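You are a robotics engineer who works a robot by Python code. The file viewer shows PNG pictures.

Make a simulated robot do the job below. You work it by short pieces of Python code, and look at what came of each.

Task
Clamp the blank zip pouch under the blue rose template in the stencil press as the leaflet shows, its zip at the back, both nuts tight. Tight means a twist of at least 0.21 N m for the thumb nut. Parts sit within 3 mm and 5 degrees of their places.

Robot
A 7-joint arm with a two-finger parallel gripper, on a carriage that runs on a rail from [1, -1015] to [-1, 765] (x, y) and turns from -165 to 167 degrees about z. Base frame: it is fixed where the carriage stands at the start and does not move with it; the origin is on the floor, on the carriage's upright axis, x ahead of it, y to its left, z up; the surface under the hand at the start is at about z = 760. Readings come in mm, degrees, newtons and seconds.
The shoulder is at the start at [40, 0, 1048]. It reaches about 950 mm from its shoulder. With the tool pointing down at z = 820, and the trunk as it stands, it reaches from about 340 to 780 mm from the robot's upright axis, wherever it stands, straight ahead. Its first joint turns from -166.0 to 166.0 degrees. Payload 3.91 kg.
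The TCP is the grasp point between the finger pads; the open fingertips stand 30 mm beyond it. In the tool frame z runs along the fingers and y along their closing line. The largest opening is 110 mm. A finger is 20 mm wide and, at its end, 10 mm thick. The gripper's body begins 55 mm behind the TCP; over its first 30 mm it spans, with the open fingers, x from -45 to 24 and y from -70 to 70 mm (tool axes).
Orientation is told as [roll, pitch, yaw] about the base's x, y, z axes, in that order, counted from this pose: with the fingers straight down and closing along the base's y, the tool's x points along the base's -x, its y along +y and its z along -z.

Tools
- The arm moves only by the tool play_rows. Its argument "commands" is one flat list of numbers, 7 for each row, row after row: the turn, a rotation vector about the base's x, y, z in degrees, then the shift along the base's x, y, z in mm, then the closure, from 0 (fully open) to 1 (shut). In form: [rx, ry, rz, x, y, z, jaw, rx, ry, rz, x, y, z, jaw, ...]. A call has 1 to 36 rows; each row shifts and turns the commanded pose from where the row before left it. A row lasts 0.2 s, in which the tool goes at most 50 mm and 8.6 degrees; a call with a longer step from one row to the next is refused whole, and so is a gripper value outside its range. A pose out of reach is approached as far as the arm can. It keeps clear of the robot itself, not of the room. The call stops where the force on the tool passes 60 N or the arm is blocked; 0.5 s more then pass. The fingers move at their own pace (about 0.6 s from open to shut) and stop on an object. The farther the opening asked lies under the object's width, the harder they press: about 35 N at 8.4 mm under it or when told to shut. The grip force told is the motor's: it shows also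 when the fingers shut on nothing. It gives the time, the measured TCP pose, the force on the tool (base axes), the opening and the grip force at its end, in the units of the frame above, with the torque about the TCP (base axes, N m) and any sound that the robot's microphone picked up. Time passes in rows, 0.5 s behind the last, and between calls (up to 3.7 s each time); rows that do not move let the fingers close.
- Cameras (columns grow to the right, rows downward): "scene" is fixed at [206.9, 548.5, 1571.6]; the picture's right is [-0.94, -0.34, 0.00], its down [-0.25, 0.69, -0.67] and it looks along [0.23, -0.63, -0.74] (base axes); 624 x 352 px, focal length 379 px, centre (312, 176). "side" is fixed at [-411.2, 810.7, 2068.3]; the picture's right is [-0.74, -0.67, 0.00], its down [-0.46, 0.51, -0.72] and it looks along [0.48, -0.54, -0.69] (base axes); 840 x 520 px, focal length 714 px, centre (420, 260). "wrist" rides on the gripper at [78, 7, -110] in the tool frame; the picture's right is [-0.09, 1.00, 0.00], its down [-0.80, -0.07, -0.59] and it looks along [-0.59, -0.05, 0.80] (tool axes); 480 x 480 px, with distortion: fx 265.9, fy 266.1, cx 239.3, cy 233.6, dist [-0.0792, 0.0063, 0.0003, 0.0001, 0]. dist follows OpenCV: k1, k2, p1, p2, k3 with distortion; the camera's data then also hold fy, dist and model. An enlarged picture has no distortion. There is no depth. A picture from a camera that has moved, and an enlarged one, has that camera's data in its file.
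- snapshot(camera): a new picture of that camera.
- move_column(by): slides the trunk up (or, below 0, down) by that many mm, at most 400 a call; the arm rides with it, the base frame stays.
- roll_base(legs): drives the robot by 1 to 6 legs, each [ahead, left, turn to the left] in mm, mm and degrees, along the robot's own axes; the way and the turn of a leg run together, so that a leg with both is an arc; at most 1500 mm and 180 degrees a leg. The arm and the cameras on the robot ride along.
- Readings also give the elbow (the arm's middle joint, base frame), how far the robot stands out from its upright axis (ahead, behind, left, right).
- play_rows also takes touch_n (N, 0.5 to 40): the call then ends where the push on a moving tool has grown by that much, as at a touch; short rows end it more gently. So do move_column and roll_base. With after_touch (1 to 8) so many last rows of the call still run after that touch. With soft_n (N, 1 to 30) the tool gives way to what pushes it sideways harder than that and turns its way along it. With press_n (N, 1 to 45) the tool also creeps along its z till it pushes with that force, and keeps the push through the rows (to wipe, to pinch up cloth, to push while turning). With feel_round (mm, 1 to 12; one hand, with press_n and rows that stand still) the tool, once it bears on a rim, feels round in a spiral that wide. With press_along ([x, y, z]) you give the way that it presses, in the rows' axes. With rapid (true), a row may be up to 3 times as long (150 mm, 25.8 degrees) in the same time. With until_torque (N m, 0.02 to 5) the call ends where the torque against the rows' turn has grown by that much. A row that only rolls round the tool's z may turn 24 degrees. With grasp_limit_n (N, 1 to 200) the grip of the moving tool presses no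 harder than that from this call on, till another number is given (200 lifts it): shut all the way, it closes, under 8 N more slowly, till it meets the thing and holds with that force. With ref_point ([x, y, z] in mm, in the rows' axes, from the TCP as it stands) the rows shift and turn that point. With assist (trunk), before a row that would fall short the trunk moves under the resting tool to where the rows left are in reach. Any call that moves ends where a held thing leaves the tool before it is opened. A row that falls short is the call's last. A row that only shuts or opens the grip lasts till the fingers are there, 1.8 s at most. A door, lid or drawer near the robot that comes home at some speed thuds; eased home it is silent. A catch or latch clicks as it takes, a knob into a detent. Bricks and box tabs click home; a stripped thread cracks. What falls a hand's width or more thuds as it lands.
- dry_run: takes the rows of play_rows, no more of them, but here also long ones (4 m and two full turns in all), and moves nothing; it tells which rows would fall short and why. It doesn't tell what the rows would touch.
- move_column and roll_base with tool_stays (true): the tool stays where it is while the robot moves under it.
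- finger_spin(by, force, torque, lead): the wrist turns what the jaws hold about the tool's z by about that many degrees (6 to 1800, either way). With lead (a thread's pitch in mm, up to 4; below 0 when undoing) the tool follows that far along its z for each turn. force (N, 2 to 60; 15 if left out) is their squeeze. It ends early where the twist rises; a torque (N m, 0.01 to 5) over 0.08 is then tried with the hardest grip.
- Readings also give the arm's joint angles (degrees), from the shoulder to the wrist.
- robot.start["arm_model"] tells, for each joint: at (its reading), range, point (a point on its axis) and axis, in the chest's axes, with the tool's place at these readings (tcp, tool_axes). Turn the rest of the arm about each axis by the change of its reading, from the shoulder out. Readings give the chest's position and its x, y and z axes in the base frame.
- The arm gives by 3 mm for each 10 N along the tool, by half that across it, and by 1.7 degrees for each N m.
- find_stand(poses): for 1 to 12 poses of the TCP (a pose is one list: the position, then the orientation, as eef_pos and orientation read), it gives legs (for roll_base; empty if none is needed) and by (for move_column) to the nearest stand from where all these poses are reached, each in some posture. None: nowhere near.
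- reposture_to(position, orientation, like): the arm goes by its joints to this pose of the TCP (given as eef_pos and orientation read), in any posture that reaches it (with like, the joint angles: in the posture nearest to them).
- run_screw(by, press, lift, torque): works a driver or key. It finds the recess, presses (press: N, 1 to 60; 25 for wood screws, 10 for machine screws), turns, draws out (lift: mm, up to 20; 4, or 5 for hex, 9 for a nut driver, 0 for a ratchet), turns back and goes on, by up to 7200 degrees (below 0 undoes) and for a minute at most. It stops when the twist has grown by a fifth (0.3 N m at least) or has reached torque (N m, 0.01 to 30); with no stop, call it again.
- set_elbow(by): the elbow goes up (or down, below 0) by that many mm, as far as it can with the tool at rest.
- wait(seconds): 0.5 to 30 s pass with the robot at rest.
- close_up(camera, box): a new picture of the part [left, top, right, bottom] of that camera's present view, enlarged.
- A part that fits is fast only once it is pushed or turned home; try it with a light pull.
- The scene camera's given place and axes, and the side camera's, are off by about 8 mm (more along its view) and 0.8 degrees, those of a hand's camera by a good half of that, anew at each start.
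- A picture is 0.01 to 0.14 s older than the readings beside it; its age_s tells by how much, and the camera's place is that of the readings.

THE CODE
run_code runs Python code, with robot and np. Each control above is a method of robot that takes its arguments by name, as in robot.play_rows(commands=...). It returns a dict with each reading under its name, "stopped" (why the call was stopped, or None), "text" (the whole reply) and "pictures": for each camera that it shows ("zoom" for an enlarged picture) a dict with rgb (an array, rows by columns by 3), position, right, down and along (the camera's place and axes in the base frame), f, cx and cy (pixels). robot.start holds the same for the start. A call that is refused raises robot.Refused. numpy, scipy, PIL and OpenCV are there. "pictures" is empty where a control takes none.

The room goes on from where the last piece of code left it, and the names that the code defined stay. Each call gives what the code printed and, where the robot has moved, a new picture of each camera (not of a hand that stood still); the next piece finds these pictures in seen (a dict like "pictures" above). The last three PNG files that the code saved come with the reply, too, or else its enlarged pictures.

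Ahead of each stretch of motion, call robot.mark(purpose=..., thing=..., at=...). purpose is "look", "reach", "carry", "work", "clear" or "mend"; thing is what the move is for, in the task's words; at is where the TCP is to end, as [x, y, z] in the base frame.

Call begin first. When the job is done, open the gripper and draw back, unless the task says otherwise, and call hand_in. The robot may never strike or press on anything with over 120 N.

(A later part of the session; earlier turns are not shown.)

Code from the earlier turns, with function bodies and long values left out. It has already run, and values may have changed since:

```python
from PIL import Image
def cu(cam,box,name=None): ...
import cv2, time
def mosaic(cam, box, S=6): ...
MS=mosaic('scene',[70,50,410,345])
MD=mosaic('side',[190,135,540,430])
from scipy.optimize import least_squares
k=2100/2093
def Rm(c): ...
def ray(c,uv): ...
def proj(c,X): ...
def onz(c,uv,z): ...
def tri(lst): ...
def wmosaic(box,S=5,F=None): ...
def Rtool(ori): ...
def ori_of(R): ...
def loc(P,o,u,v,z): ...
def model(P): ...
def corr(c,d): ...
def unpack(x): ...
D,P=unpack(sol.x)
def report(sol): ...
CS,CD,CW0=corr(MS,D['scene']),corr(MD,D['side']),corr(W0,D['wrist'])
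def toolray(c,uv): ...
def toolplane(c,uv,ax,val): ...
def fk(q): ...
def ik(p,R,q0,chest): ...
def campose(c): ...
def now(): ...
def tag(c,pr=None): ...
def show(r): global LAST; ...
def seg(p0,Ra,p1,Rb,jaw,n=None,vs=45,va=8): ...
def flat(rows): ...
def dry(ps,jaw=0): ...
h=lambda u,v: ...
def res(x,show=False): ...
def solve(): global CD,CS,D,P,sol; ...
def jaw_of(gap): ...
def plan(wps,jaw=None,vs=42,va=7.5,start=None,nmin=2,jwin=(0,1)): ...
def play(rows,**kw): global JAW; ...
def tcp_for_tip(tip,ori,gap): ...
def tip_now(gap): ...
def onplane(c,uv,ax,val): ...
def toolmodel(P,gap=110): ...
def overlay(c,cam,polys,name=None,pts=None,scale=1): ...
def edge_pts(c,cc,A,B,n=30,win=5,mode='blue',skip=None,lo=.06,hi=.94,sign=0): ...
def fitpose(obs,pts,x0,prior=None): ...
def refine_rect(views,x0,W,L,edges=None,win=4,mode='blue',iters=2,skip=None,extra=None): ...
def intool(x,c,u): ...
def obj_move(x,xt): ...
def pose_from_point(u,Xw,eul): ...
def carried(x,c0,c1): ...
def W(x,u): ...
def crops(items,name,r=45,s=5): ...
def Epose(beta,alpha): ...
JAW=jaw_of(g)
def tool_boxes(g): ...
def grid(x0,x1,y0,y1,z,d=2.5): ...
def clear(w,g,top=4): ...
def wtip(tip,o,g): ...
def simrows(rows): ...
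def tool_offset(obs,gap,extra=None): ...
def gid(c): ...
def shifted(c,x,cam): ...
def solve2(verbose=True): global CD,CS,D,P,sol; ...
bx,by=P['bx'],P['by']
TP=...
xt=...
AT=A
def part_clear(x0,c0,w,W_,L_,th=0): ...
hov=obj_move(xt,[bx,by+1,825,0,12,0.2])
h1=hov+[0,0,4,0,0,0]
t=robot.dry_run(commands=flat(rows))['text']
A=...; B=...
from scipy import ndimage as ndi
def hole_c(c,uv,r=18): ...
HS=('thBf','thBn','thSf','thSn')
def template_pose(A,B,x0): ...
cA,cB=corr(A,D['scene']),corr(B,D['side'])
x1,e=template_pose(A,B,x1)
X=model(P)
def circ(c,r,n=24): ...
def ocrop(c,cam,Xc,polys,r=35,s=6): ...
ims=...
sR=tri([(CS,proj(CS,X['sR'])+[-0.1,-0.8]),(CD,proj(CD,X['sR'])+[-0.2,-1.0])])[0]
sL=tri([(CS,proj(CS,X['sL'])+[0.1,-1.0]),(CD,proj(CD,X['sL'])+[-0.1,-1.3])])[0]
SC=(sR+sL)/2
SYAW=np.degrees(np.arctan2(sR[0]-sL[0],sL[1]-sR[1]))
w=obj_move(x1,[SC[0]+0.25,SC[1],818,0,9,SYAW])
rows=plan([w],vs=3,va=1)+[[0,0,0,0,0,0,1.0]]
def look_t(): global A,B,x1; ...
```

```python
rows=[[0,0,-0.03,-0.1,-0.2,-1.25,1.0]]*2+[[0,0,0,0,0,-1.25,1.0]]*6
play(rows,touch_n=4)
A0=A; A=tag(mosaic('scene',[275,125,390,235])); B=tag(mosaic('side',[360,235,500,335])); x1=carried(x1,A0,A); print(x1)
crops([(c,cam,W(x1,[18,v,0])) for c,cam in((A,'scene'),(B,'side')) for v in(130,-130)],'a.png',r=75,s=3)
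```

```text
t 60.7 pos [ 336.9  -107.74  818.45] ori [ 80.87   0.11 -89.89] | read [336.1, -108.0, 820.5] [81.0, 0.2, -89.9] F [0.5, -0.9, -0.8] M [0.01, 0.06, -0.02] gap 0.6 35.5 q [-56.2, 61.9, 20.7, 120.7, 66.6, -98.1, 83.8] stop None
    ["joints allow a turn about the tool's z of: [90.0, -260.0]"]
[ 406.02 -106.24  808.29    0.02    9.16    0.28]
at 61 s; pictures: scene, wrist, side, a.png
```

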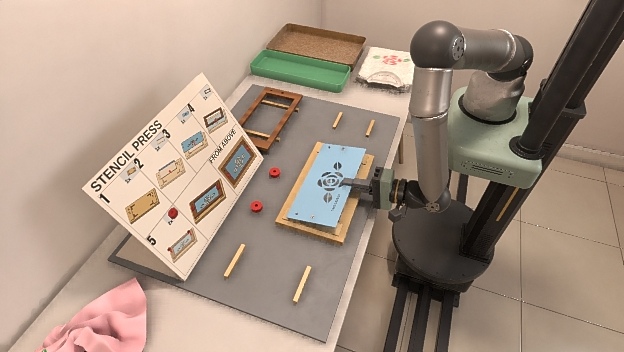

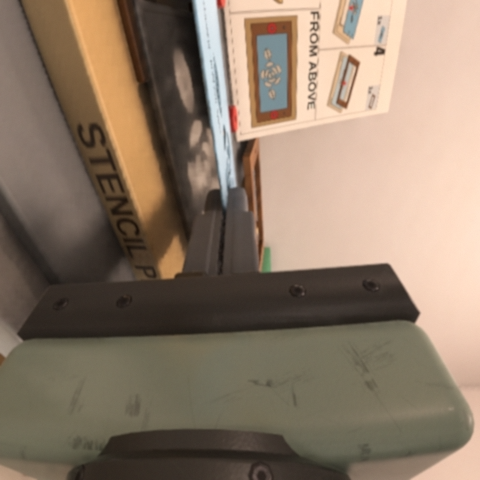

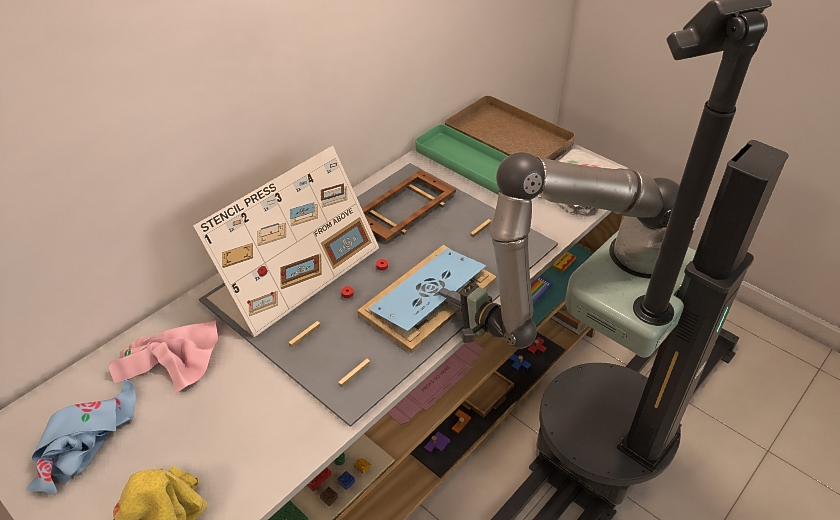

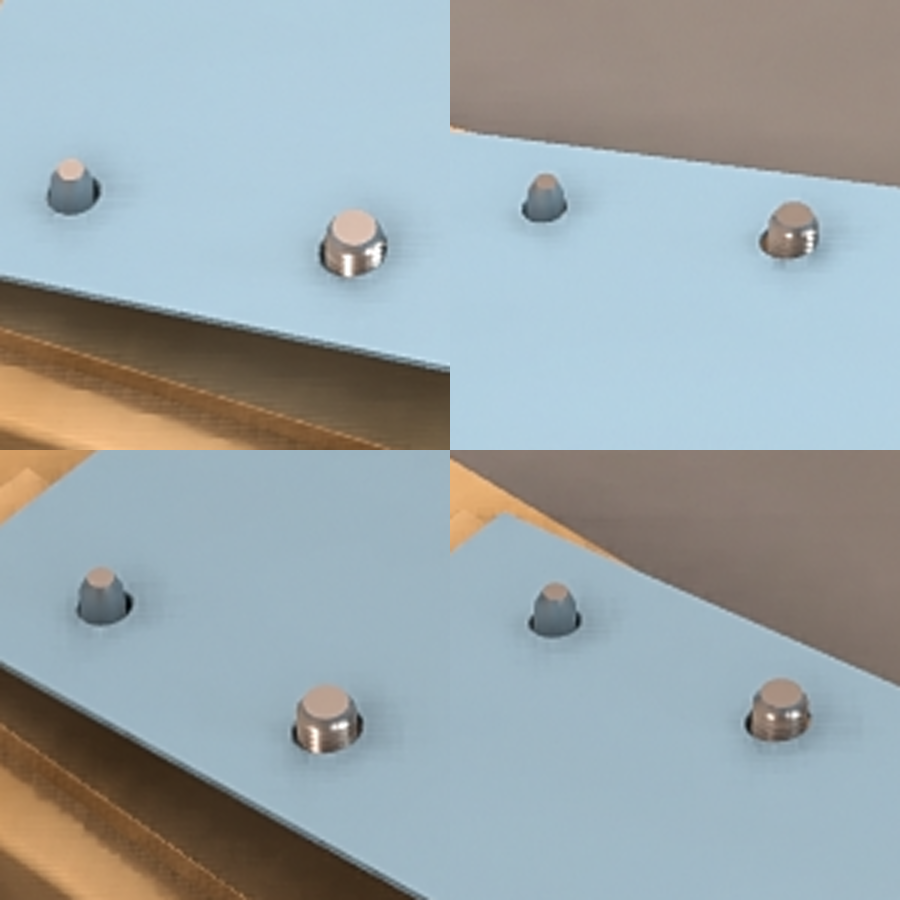

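```python
robot.mark(purpose="clear",thing="blue rose template",at=[300,-108,818])
j=jaw_of(23)
rows=[[0,0,0,0,0,0,j]]+[[0,0,0,-4.5,0,0,j]]*8
print(robot.dry_run(commands=flat(rows))['text'])
r=play(rows,touch_n=8); print(tip_now(r['finger_gap']))
A=tag(mosaic('scene',[260,115,410,255])); B=tag(mosaic('side',[350,220,520,360]))
Image.fromarray(A['rgb']).save('a.png'); Image.fromarray(B['rgb']).save('b.png')
cu('wrist',[60,0,340,280],'c.png');
```

```text
every row is in reach
t 63.2 pos [ 299.72 -107.27  817.24] ori [ 80.98   0.12 -89.91] | read [300.1, -105.8, 817.6] [81.0, 0.2, -89.9] F [0.0, -0.7, -0.3] M [-0.04, 0.03, -0.01] gap 22.9 0.0 q [-62.0, 61.5, 20.1, 121.9, 72.3, -98.3, 86.5] stop None
    ["joints allow a turn about the tool's z of: [90.0, -260.0]"]
[ 327.56 -107.19  801.22]
at 63 s; pictures: scene, wrist, side, a.png, b.png, c.png
```

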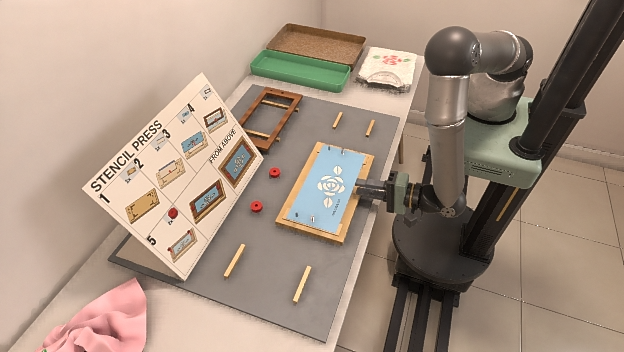

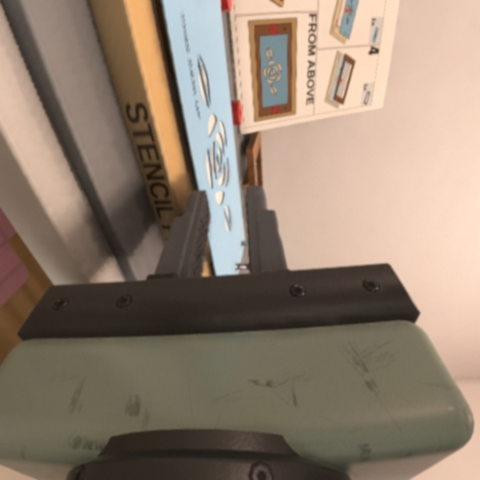

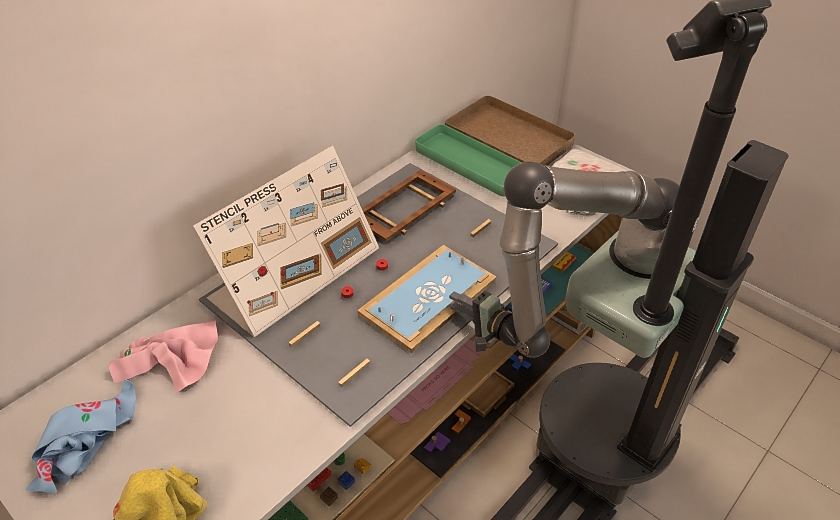

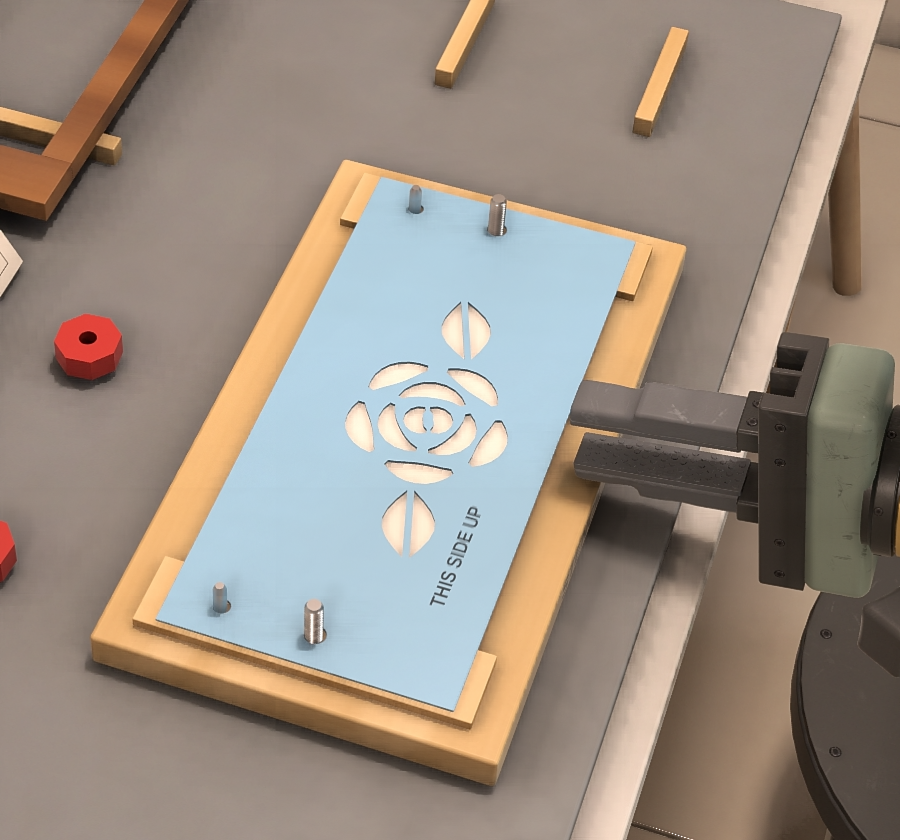

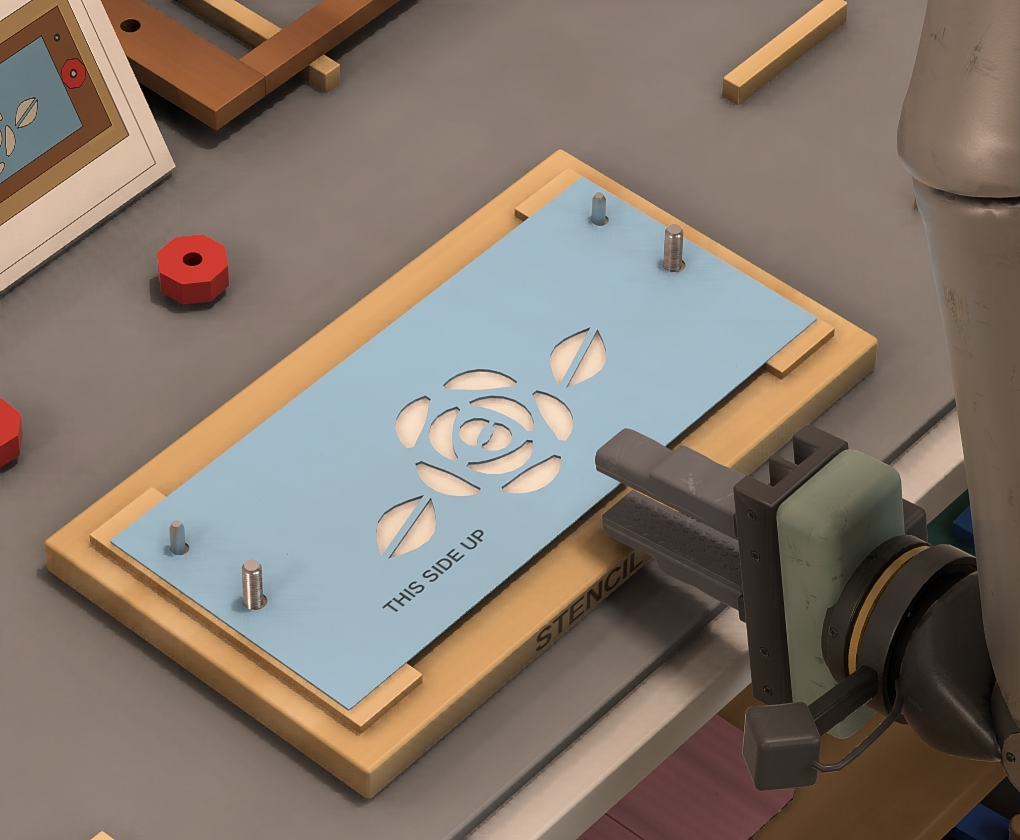

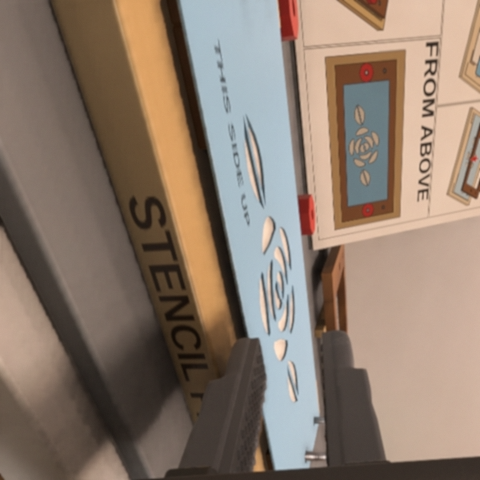

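```python
cA,cB=corr(A,D['scene']),corr(B,D['side'])
print(fitpose([(cA,dict(tD=(381,178),tA=(635,240),tB=(453,709),tC=(156,619))),(cB,dict(tD=(583,178),tA=(817,320),tB=(349,708),tC=(111,540)))],TP,[404,-105,792,0,0,0]))
AT2,BT2=A,B
print('window corners',onz(CS,(1180,255),792),onz(CS,(1349,293),792),onz(CS,(1183,546),792),onz(CD,(1361*k,250*k),792),onz(CD,(1522*k,338*k),792),onz(CD,(1191*k,568*k),792))
g=46
rows=plan([[312,-110,865,72,0,-90],[480,-235,900,32,0,-90],[622,-318,880,2,0,-90],[629,-321,840,0,0,-90]],jaw=jaw_of(g),vs=38,va=7.5,jwin=(.2,.7))
cl=[clear(w,gg,1)[0] for w,gg in simrows(rows)]; print(cl)
t=robot.dry_run(commands=flat(rows+[[0,0,0,0,0,-30,1],[0,0,0,0,0,60,1],[0,0,0,-200,20,0,1],[0,0,0,-86,195,0,1],[0,0,0,0,0,-50,1]]))['text']; print(len(rows),t)
if 'every row' in t and min(c[0] for c in cl)>6:
    robot.mark(purpose="reach",thing="frame of the stencil press",at=[629,-321,810])
    play(rows)
    W10=tag(wmosaic([20,0,460,290],S=3,F=650)); X=model(P)
    overlay(W10,'wrist',[[X[a] for a in ('f1','f2','f3','f4')],[loc(P,'f',u,v,0) for u,v in((53,-114),(-53,-114),(-53,114),(53,114))]],'a.png');
```

```text
(array([ 404.3 , -107.5 ,  791.92,    0.13,    0.39,    0.14]), array([-0.25,  0.11,  0.45,  1.73,  0.3 ,  0.14, -1.02, -0.77, -0.37,  0.13,  1.05, -1.6 ,  0.59,  0.13, -0.55,  0.52]))
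window corners [ 743.25 -434.25  792.  ] [ 637.76 -435.33  792.  ] [ 635.82 -206.97  792.  ] [ 742.76 -434.12  792.  ] [ 637.7  -434.84  792.  ] [ 638.13 -206.05  792.  ]
[(27.7, 'base', 'lowend'), (51.6, 'base', 'lowend'), (59.9, 'base', 'lowend'), (65.1, 'base', 'lowend'), (68.2, 'stud', 'lowend'), (54.4, 'stud', 'lowend'), (51.4, 'pin', 'lowend'), (58.8, 'pin', 'lowend'), (73.2, 'riser', 'lowend'), (85.6, 'base', 'lowend'), (87.4, 'mat', 'lowend'), (82.7, 'mat', 'lowend'), (60.9, 'mat', 'lowend'), (41.5, 'mat', 'lowend')]
14 every row is in reach
t 66.5 pos [ 626.61 -321.61  841.01] ori [  0.13   0.13 -90.32] | read [629.4, -320.6, 840.3] [0.2, 0.0, -90.3] F [-0.4, 0.2, 1.0] M [-0.01, -0.02, -0.04] gap 46.8 0.1 q [9.6, 58.0, 40.9, 81.9, 137.8, -55.8, -47.6] stop None
    ["joints allow a turn about the tool's z of: [230.0, -130.0]"]
at 66 s; pictures: scene, wrist, side, a.png
```

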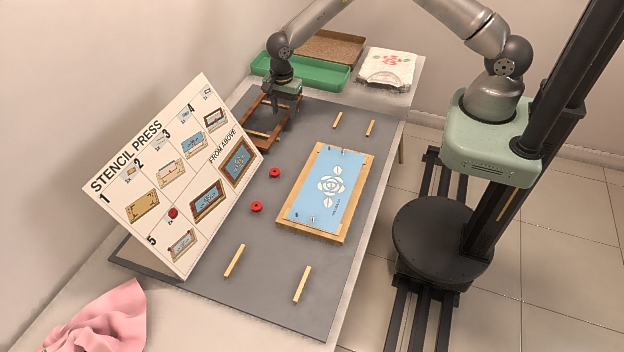

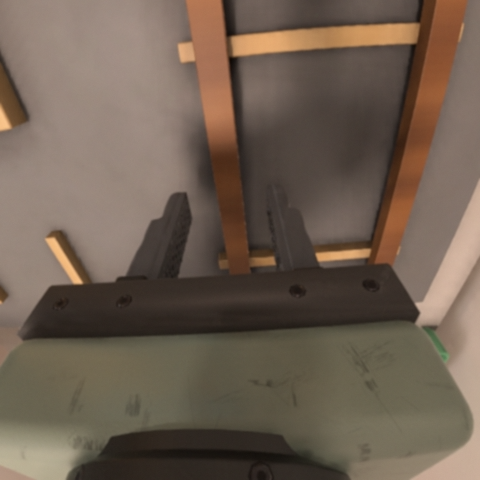

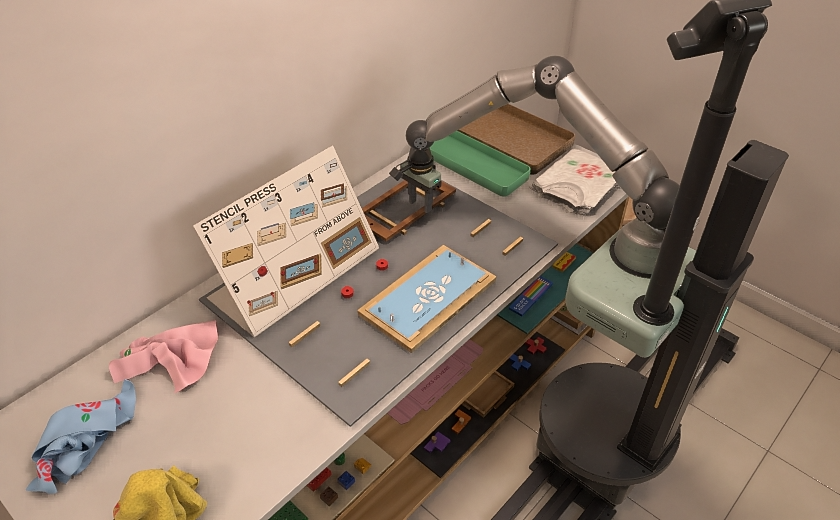

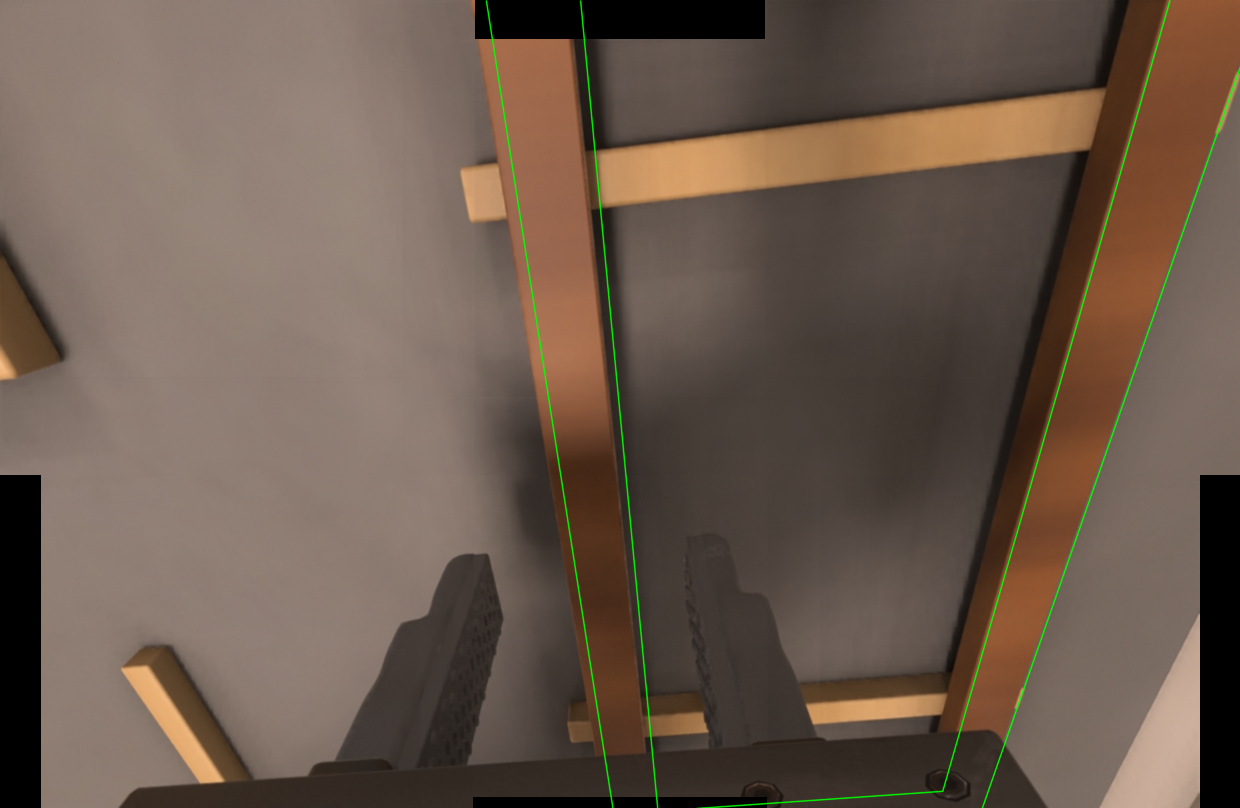

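```python
C10=corr(W10,D['wrist'])
L=[(-70,[(478,40),(595,755)]),(-53,[(574,40),(645,752)]),(53,[(1166,0),(957,730)]),(70,[(1009,740),(1216,135)])]
def f(x): return [ (lambda q:(q[0]-x[0])+np.radians(x[2])*(q[1]+321)-u)(onz(C10,uv,x[1])) for u,l in L for uv in l]
s=least_squares(f,[690,792,0]); print(s.x,s.fun)
print('battens y',onz(C10,(461,170),s.x[1]-12),onz(C10,(470,221),s.x[1]-12),onz(C10,(568,722),s.x[1]-12),onz(C10,(571,742),s.x[1]-12))
A=tag(mosaic('scene',[215,45,330,160])); B=tag(mosaic('side',[345,135,485,245]))
Image.fromarray(A['rgb']).save('a.png'); Image.fromarray(B['rgb']).save('b.png')
```

```text
[688.31 795.05   0.13] [ 0.16 -0.39  0.47 -0.05 -0.41 -0.63  1.07 -0.22]
battens y [ 608.44 -236.07  783.05] [ 608.26 -245.14  783.05] [ 608.75 -394.74  783.05] [ 608.45 -404.58  783.05]
at 66 s; pictures: a.png, b.png
```

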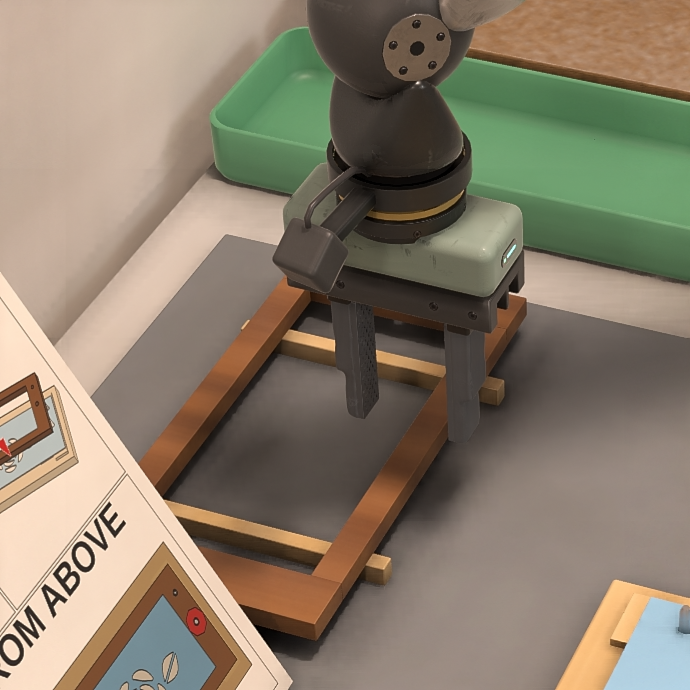

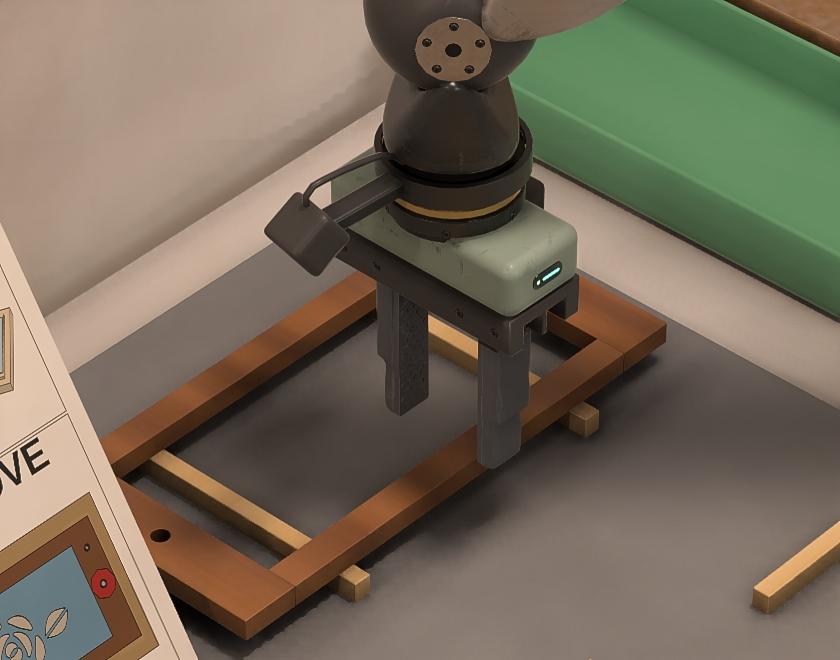

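```python
A['gap']=B['gap']=46.8
ob=[('scene',A,dict(g2=(339,285),g3=(433,305),g4=(472,314))),('side',B,dict(g2=(376,266),g3=(459,313),g4=(494,332)))]
off,e=tool_offset(ob,46.8); print(off,e)
ztop=0.5*(795.05+792.3-off[2]); print(ztop)
w=[626.9,-320.6,ztop-12.5+30,0,0,-89.9]
rows=plan([w],vs=10)+[[0,0,0,0,0,0,JAW],[0,0,0,0,0,0,1.0]]
play(rows)
A=tag(mosaic('scene',[215,45,330,160])); B=tag(mosaic('side',[345,135,485,245]))
Image.fromarray(A['rgb']).save('a.png'); Image.fromarray(B['rgb']).save('b.png')
W11=tag(wmosaic([20,0,460,290],S=3,F=650)); Image.fromarray(W11['rgb']).save('c.png')
```

```text
[ 2.5  -0.59 -2.56  0.    0.17  0.21] 0.497124343851481
794.955870776667
t 68.1 pos [ 627.06 -321.44  811.71] ori [ -0.1   -0.07 -89.96] | read [630.1, -318.7, 811.6] [0.1, 0.0, -89.9] F [0.5, -0.5, 0.1] M [0.0, 0.05, 0.0] gap 16.1 35.5 q [8.8, 60.7, 39.9, 81.2, 136.2, -54.0, -47.3] stop None
    ['mean force: [0.43, -0.27, 0.14]', "joints allow a turn about the tool's z of: [230.0, -130.0]"]
at 68 s; pictures: scene, wrist, side, a.png, b.png, c.png
```

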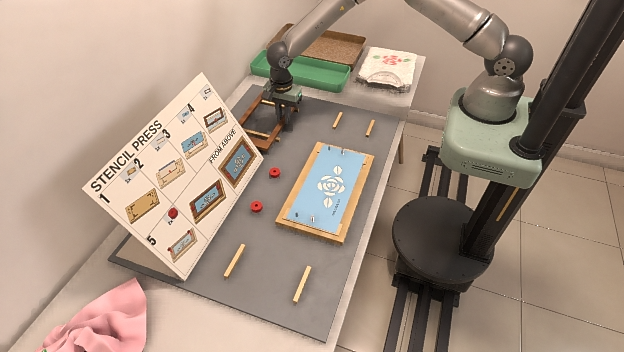

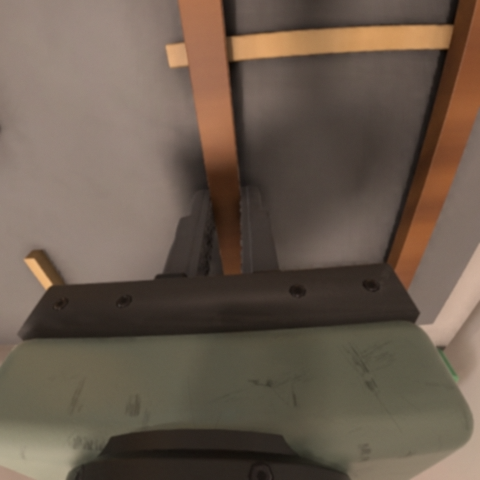

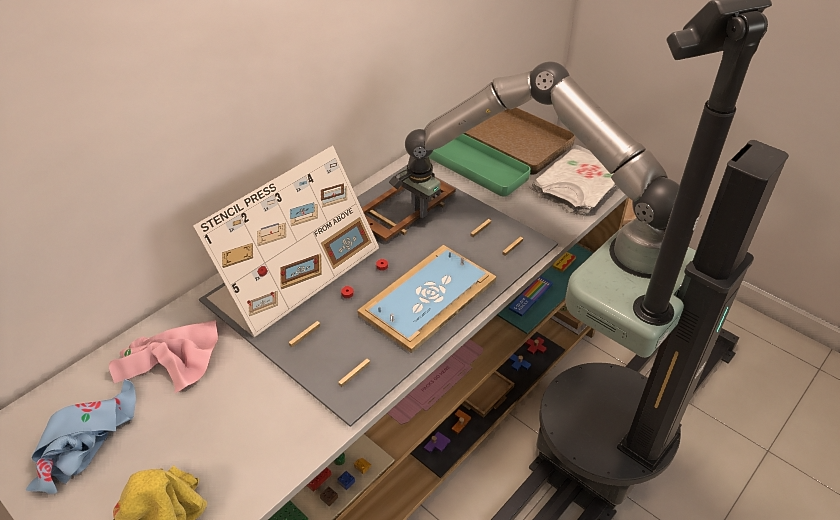

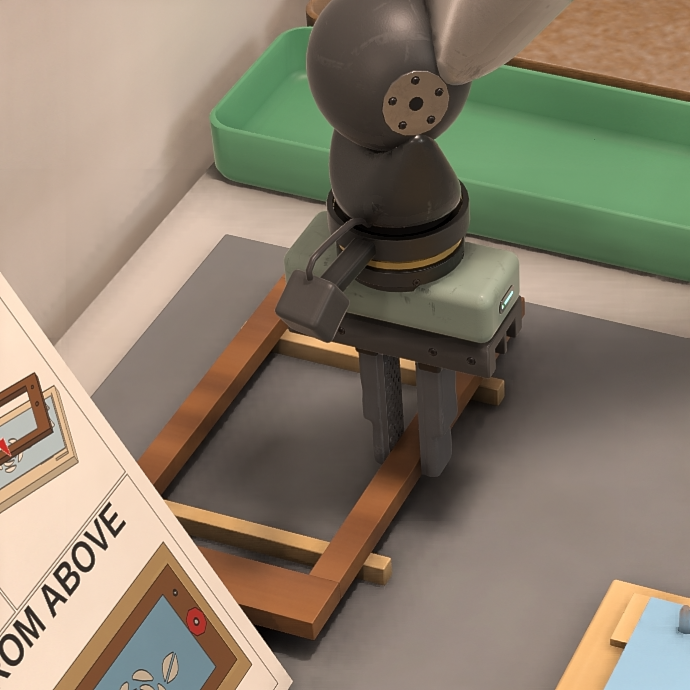

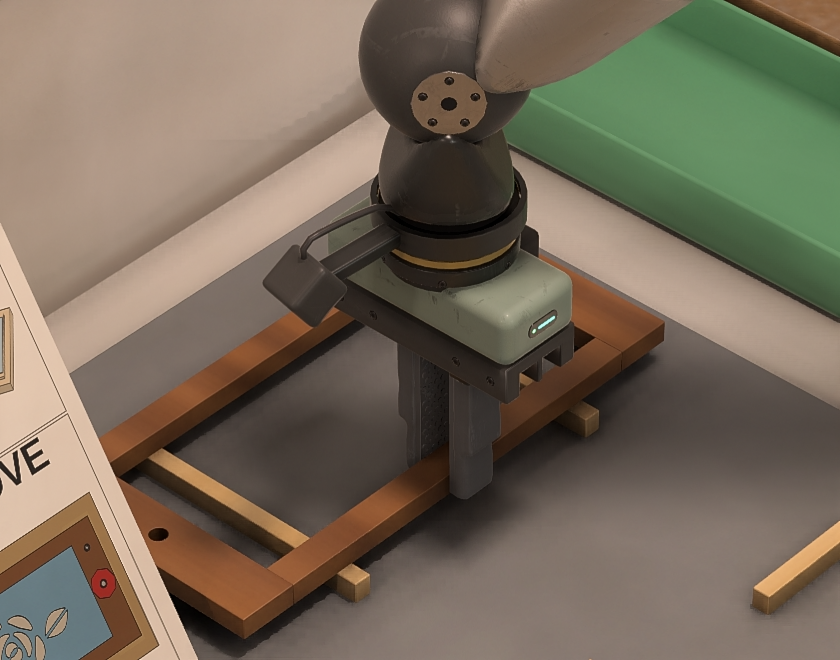

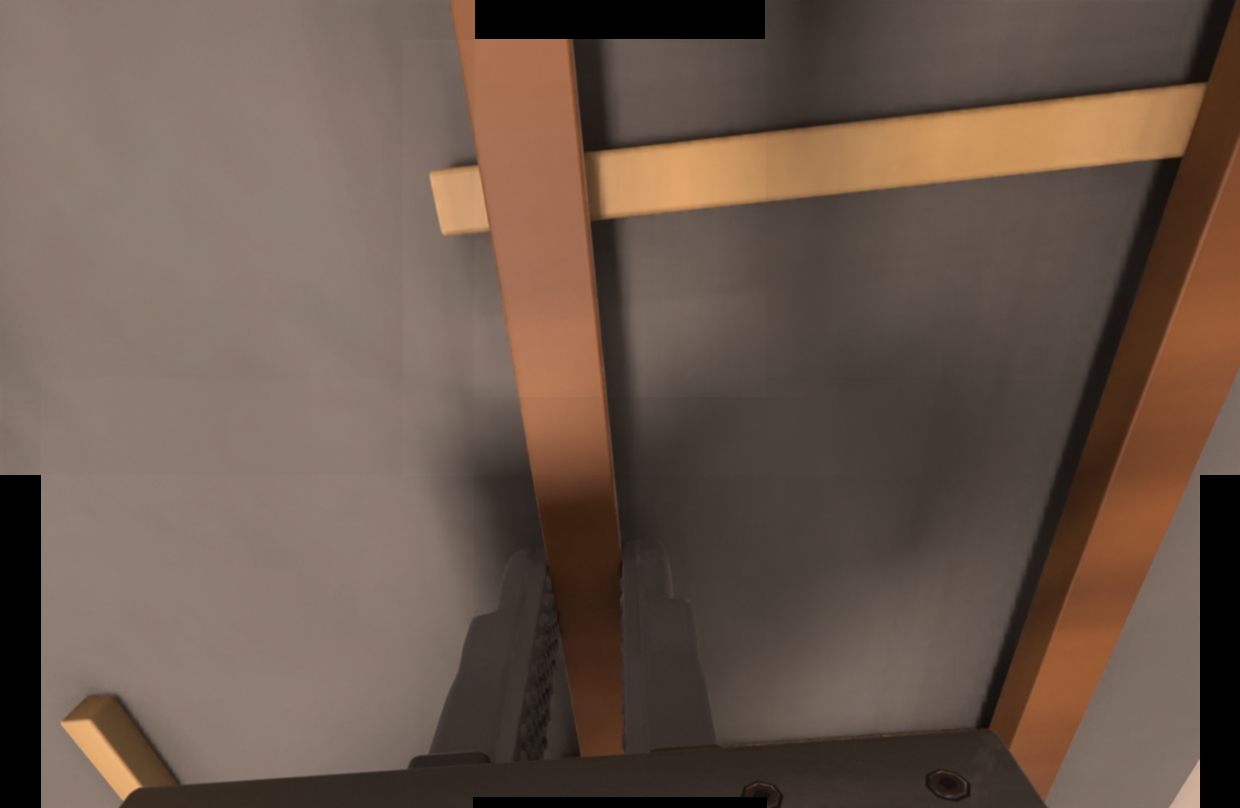

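```python
AF=A; xf=np.array([AF['tcp'][0]+61.5,-320.4,795.0,0,0,0.04])
hov=obj_move(xf,[SC[0],SC[1],835,0,0,SYAW]); print(hov)
rows=plan([[620,-323,858,0,0,-90],[490,-295,872,0,0,-90],[hov[0]+8,hov[1]-12,870,0,0,-90],hov+[0,0,3,0,0,0]],vs=32)+[[0,0,0,0,0,-3,1.0]]
S=simrows(rows); cl=[part_clear(xf,AF,w,70,146,12) for w,gg in S]; print(cl)
t=robot.dry_run(commands=flat(rows+[[0,0,0,0,0,-30,1]]))['text']; print(len(rows),t)
if 'every row' in t and min(c[0] for c in cl)>5:
    robot.mark(purpose="carry",thing="frame of the stencil press",at=[float(hov[0]),float(hov[1]),float(hov[2]-30)])
    play(rows)
    A=tag(mosaic('scene',[260,115,410,255])); B=tag(mosaic('side',[350,220,520,360]))
    Image.fromarray(A['rgb']).save('a.png'); Image.fromarray(B['rgb']).save('b.png')
    W12=tag(wmosaic([20,0,460,290],S=3,F=650)); Image.fromarray(W12['rgb']).save('c.png')
```

```text
[ 343.03 -107.38  851.71   -0.1    -0.07  -89.79]
[(23.5, 'leaflet'), (24.0, 'leaflet'), (21.9, 'leaflet'), (16.6, 'leaflet'), (8.8, 'leaflet'), (26.5, 'leaflet'), (40.4, 'pin'), (36.1, 'pin'), (33.8, 'stud'), (29.4, 'stud'), (29.2, 'stud'), (28.8, 'stud'), (28.2, 'stud'), (24.7, 'stud'), (12.5, 'stud'), (9.5, 'stud')]
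16 every row is in reach
t 71.7 pos [ 344.81 -105.17  853.83] ori [  0.01   0.05 -89.43] | read [346.2, -105.6, 853.8] [0.0, 0.0, -89.4] F [0.6, 0.1, -1.0] M [0.0, 0.07, -0.04] gap 16.2 34.5 q [-18.1, 43.4, 42.3, 110.4, 137.2, -43.1, -4.9] stop None
    ["joints allow a turn about the tool's z of: [190.0, -180.0]"]
at 72 s; pictures: scene, wrist, side, a.png, b.png, c.png
```

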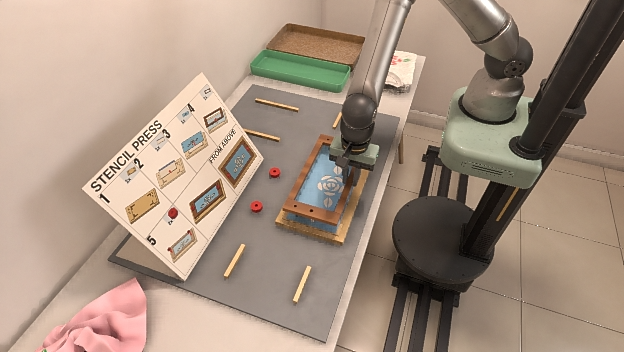

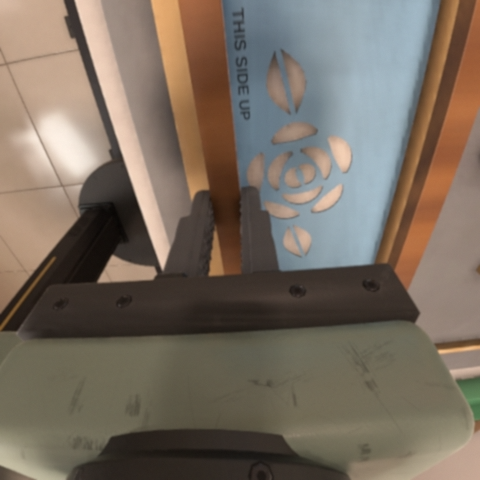

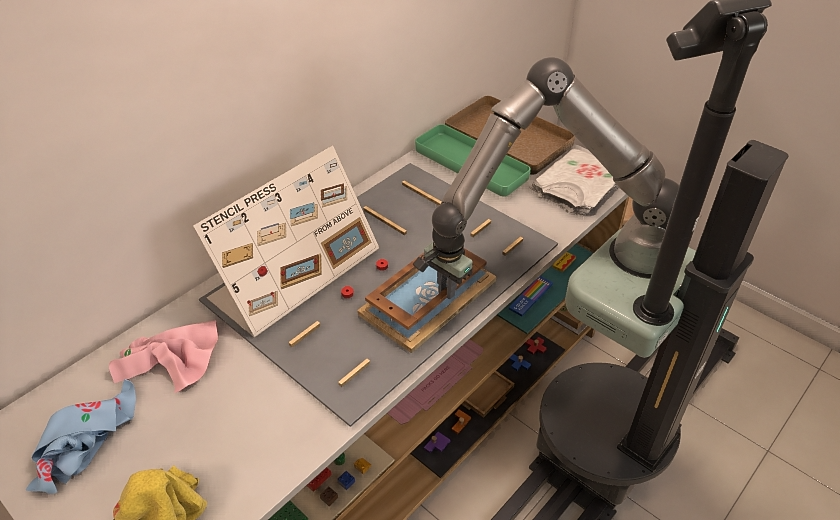

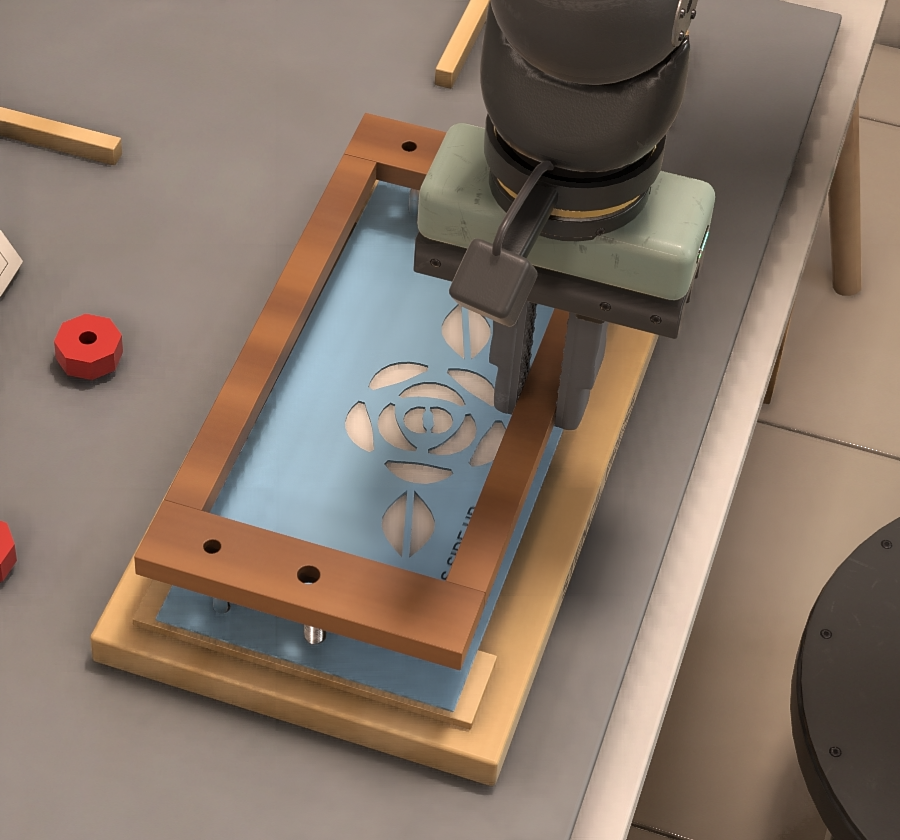

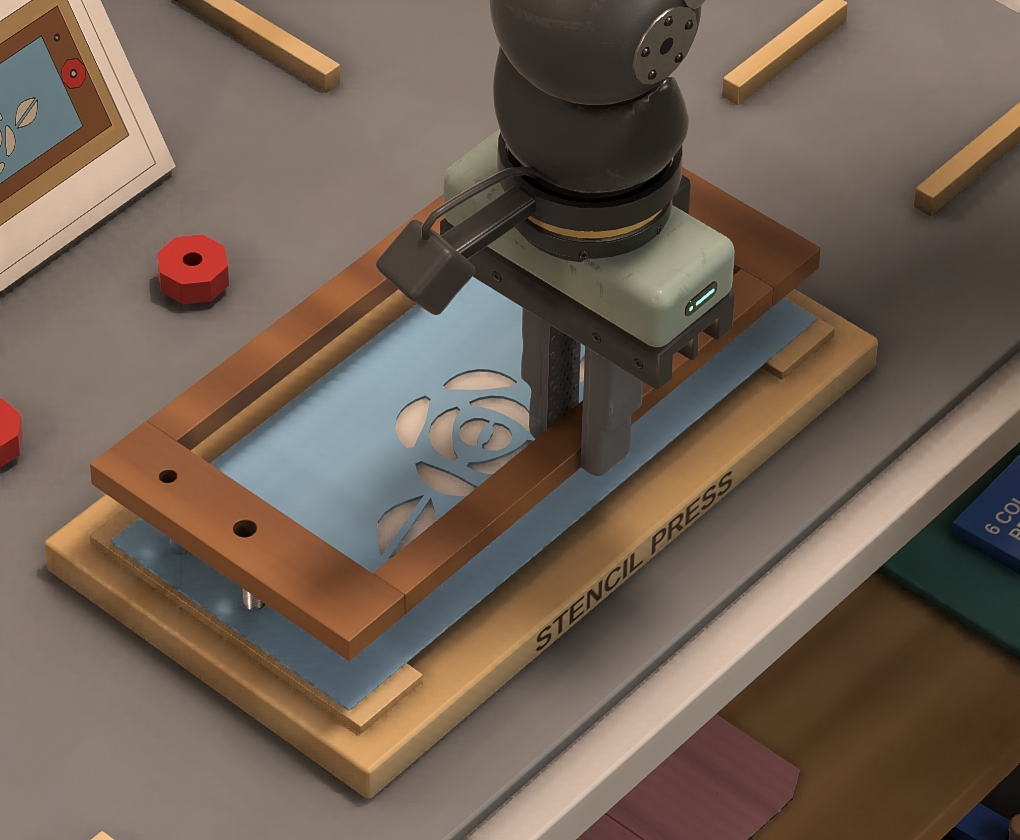

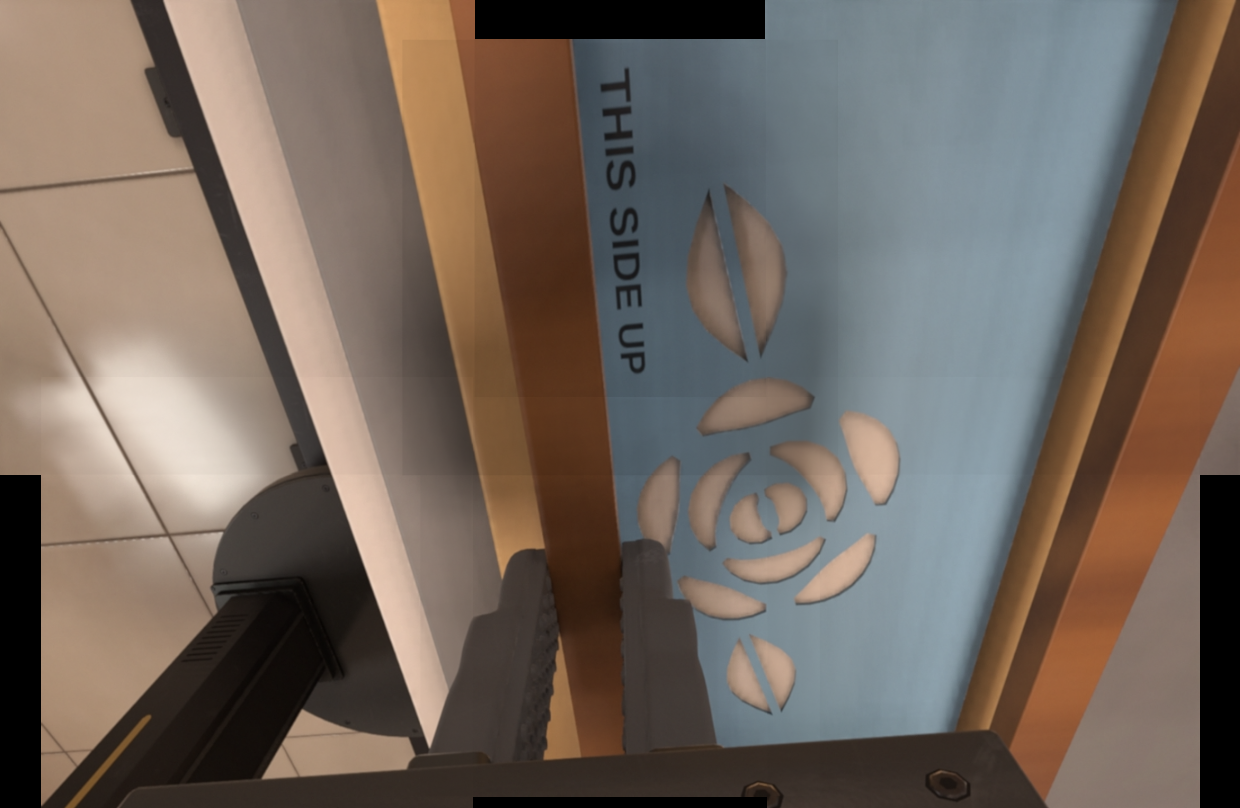

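```python
FP=dict(TP); FP.update(f1=(70,-146,0),f2=(-70,-146,0),f3=(-70,146,0),f4=(70,146,0))
def hole_e(c,uv,r=17):
    """centre of a dark hole from the steepest radial gradient"""
    g=cv2.GaussianBlur(c['rgb'][...,0].astype(np.float32),(0,0),0.7); uv=np.array(uv,float)
    for it in range(2):
        pts=[]
        for a in np.linspace(0,2*np.pi,40,endpoint=False):
            s=np.arange(1.5,r,.2); v=ndi.map_coordinates(g,[uv[1]+s*np.sin(a),uv[0]+s*np.cos(a)],order=1); gr=np.convolve(np.gradient(v),np.ones(5)/5,'same'); i=np.argmax(gr)
            pts.append(uv+s[i]*np.array([np.cos(a),np.sin(a)]))
        el=cv2.fitEllipse(np.array(pts,np.float32)); uv=np.array(el[0])
    return uv,el[1]
def frame_pose(A,B,x0,verbose=True):
    obs=[]
    for c,cam,ns in((A,'scene',('thBn','thSn','thSf')),(B,'side',('thBn','thSn'))):
        cc=corr(c,D[cam]); o={}
        for n in ns:
            Xw=W(x0,FP[n]); o[n],dia=hole_e(c,proj(cc,Xw))
            if verbose: print(cam,n,o[n],np.array(dia)*((Xw-cc['position'])@cc['along'])/cc['f'])
        obs.append((cc,o))
    return fitpose(obs,FP,x0,prior=lambda x:(x[3:5]-xk[3:5])/1.0)
xk=carried(xf,AF,A); print('kin',xk)
cA,cB=corr(A,D['scene']),corr(B,D['side'])
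x1,e=fitpose([(cA,dict(f1=(365,113),f4=(135,557),f3=(462,655),thSf=(409,146),thSn=(212,546),thBn=(309,574))),(cB,dict(f4=(90,464),f3=(349,643),f2=(821,247),thSn=(168,476),thBn=(245,528)))],FP,xk); print(x1,e)
x1,e=frame_pose(A,B,x1); print(x1,e)
print('err R',W(x1,[0,-130,-12])-sR,'err L',W(x1,[0,130,-12])-sL, 'tool',intool(x1,A,[-61.5,0,-12]))
```

```text
kin [ 406.33 -103.52  837.24    0.12   -0.11    0.57]
[ 407.77 -105.56  834.16   -0.03   -0.13    0.63] [-0.07 -0.95 -0.91 -0.27  0.24 -0.98  0.16  0.05  0.38  0.33 -0.12  0.6  -0.52 -0.03  0.3  -0.64  0.04  0.72  0.14  0.41  0.07  0.72]
scene thBn [308.11 574.12] [7.17 9.47]
scene thSn [211.73 546.07] [5.62 7.33]
scene thSf [408.78 146.05] [4.75 7.14]
side thBn [244.43 528.1 ] [6.76 9.41]
side thSn [167.55 475.89] [5.21 7.31]
[ 408.02 -105.52  834.26    0.01   -0.04    0.61] [ 0.05  0.08 -0.05 -0.07 -0.01  0.02  0.01 -0.01  0.   -0.01 -0.11  0.08]
err R [4.41 0.71 8.15] err L [2.6  0.56 7.91] tool [-1.04  1.7  31.61]
at 72 s; pictures: none, as the robot has not moved
```

```python
w=obj_move(x1,[SC[0],SC[1],SC[2]+12+2.8,0,0,SYAW]); 
play(plan([w],vs=2.5,va=.5)+[[0,0,0,0,0,0,1.0]])
def look_f():
    global A,B,x1,xk
    A0=A; A=tag(mosaic('scene',[275,125,390,235])); B=tag(mosaic('side',[360,235,500,335]))
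    xk=carried(x1,A0,A); x1,e=frame_pose(A,B,xk,False); print('kin',xk,'vis',x1,np.abs(e).max())
    print('err R',W(x1,[0,-130,-12])-sR,'err L',W(x1,[0,130,-12])-sL)
look_f()
```

```text
t 72.7 pos [ 340.43 -105.88  849.78] ori [ -0.03   0.02 -89.94] | read [342.7, -105.4, 848.4] [0.0, 0.0, -89.9] F [0.6, -0.3, -0.7] M [0.0, 0.07, -0.03] gap 16.2 34.9 q [-18.7, 43.7, 41.8, 110.9, 136.8, -42.3, -3.7] stop None
    ["joints allow a turn about the tool's z of: [190.0, -190.0]"]
kin [ 403.62 -106.81  830.17   -0.03    0.      0.09] vis [ 403.97 -106.25  828.39    0.03    0.09    0.16] 0.28619562978900603
err R [-0.7  -0.02  2.24] err L [-0.45 -0.16  2.09]
at 73 s; pictures: scene, wrist, side, 610_zoom.png, 612_zoom.png, 613_zoom.png
```

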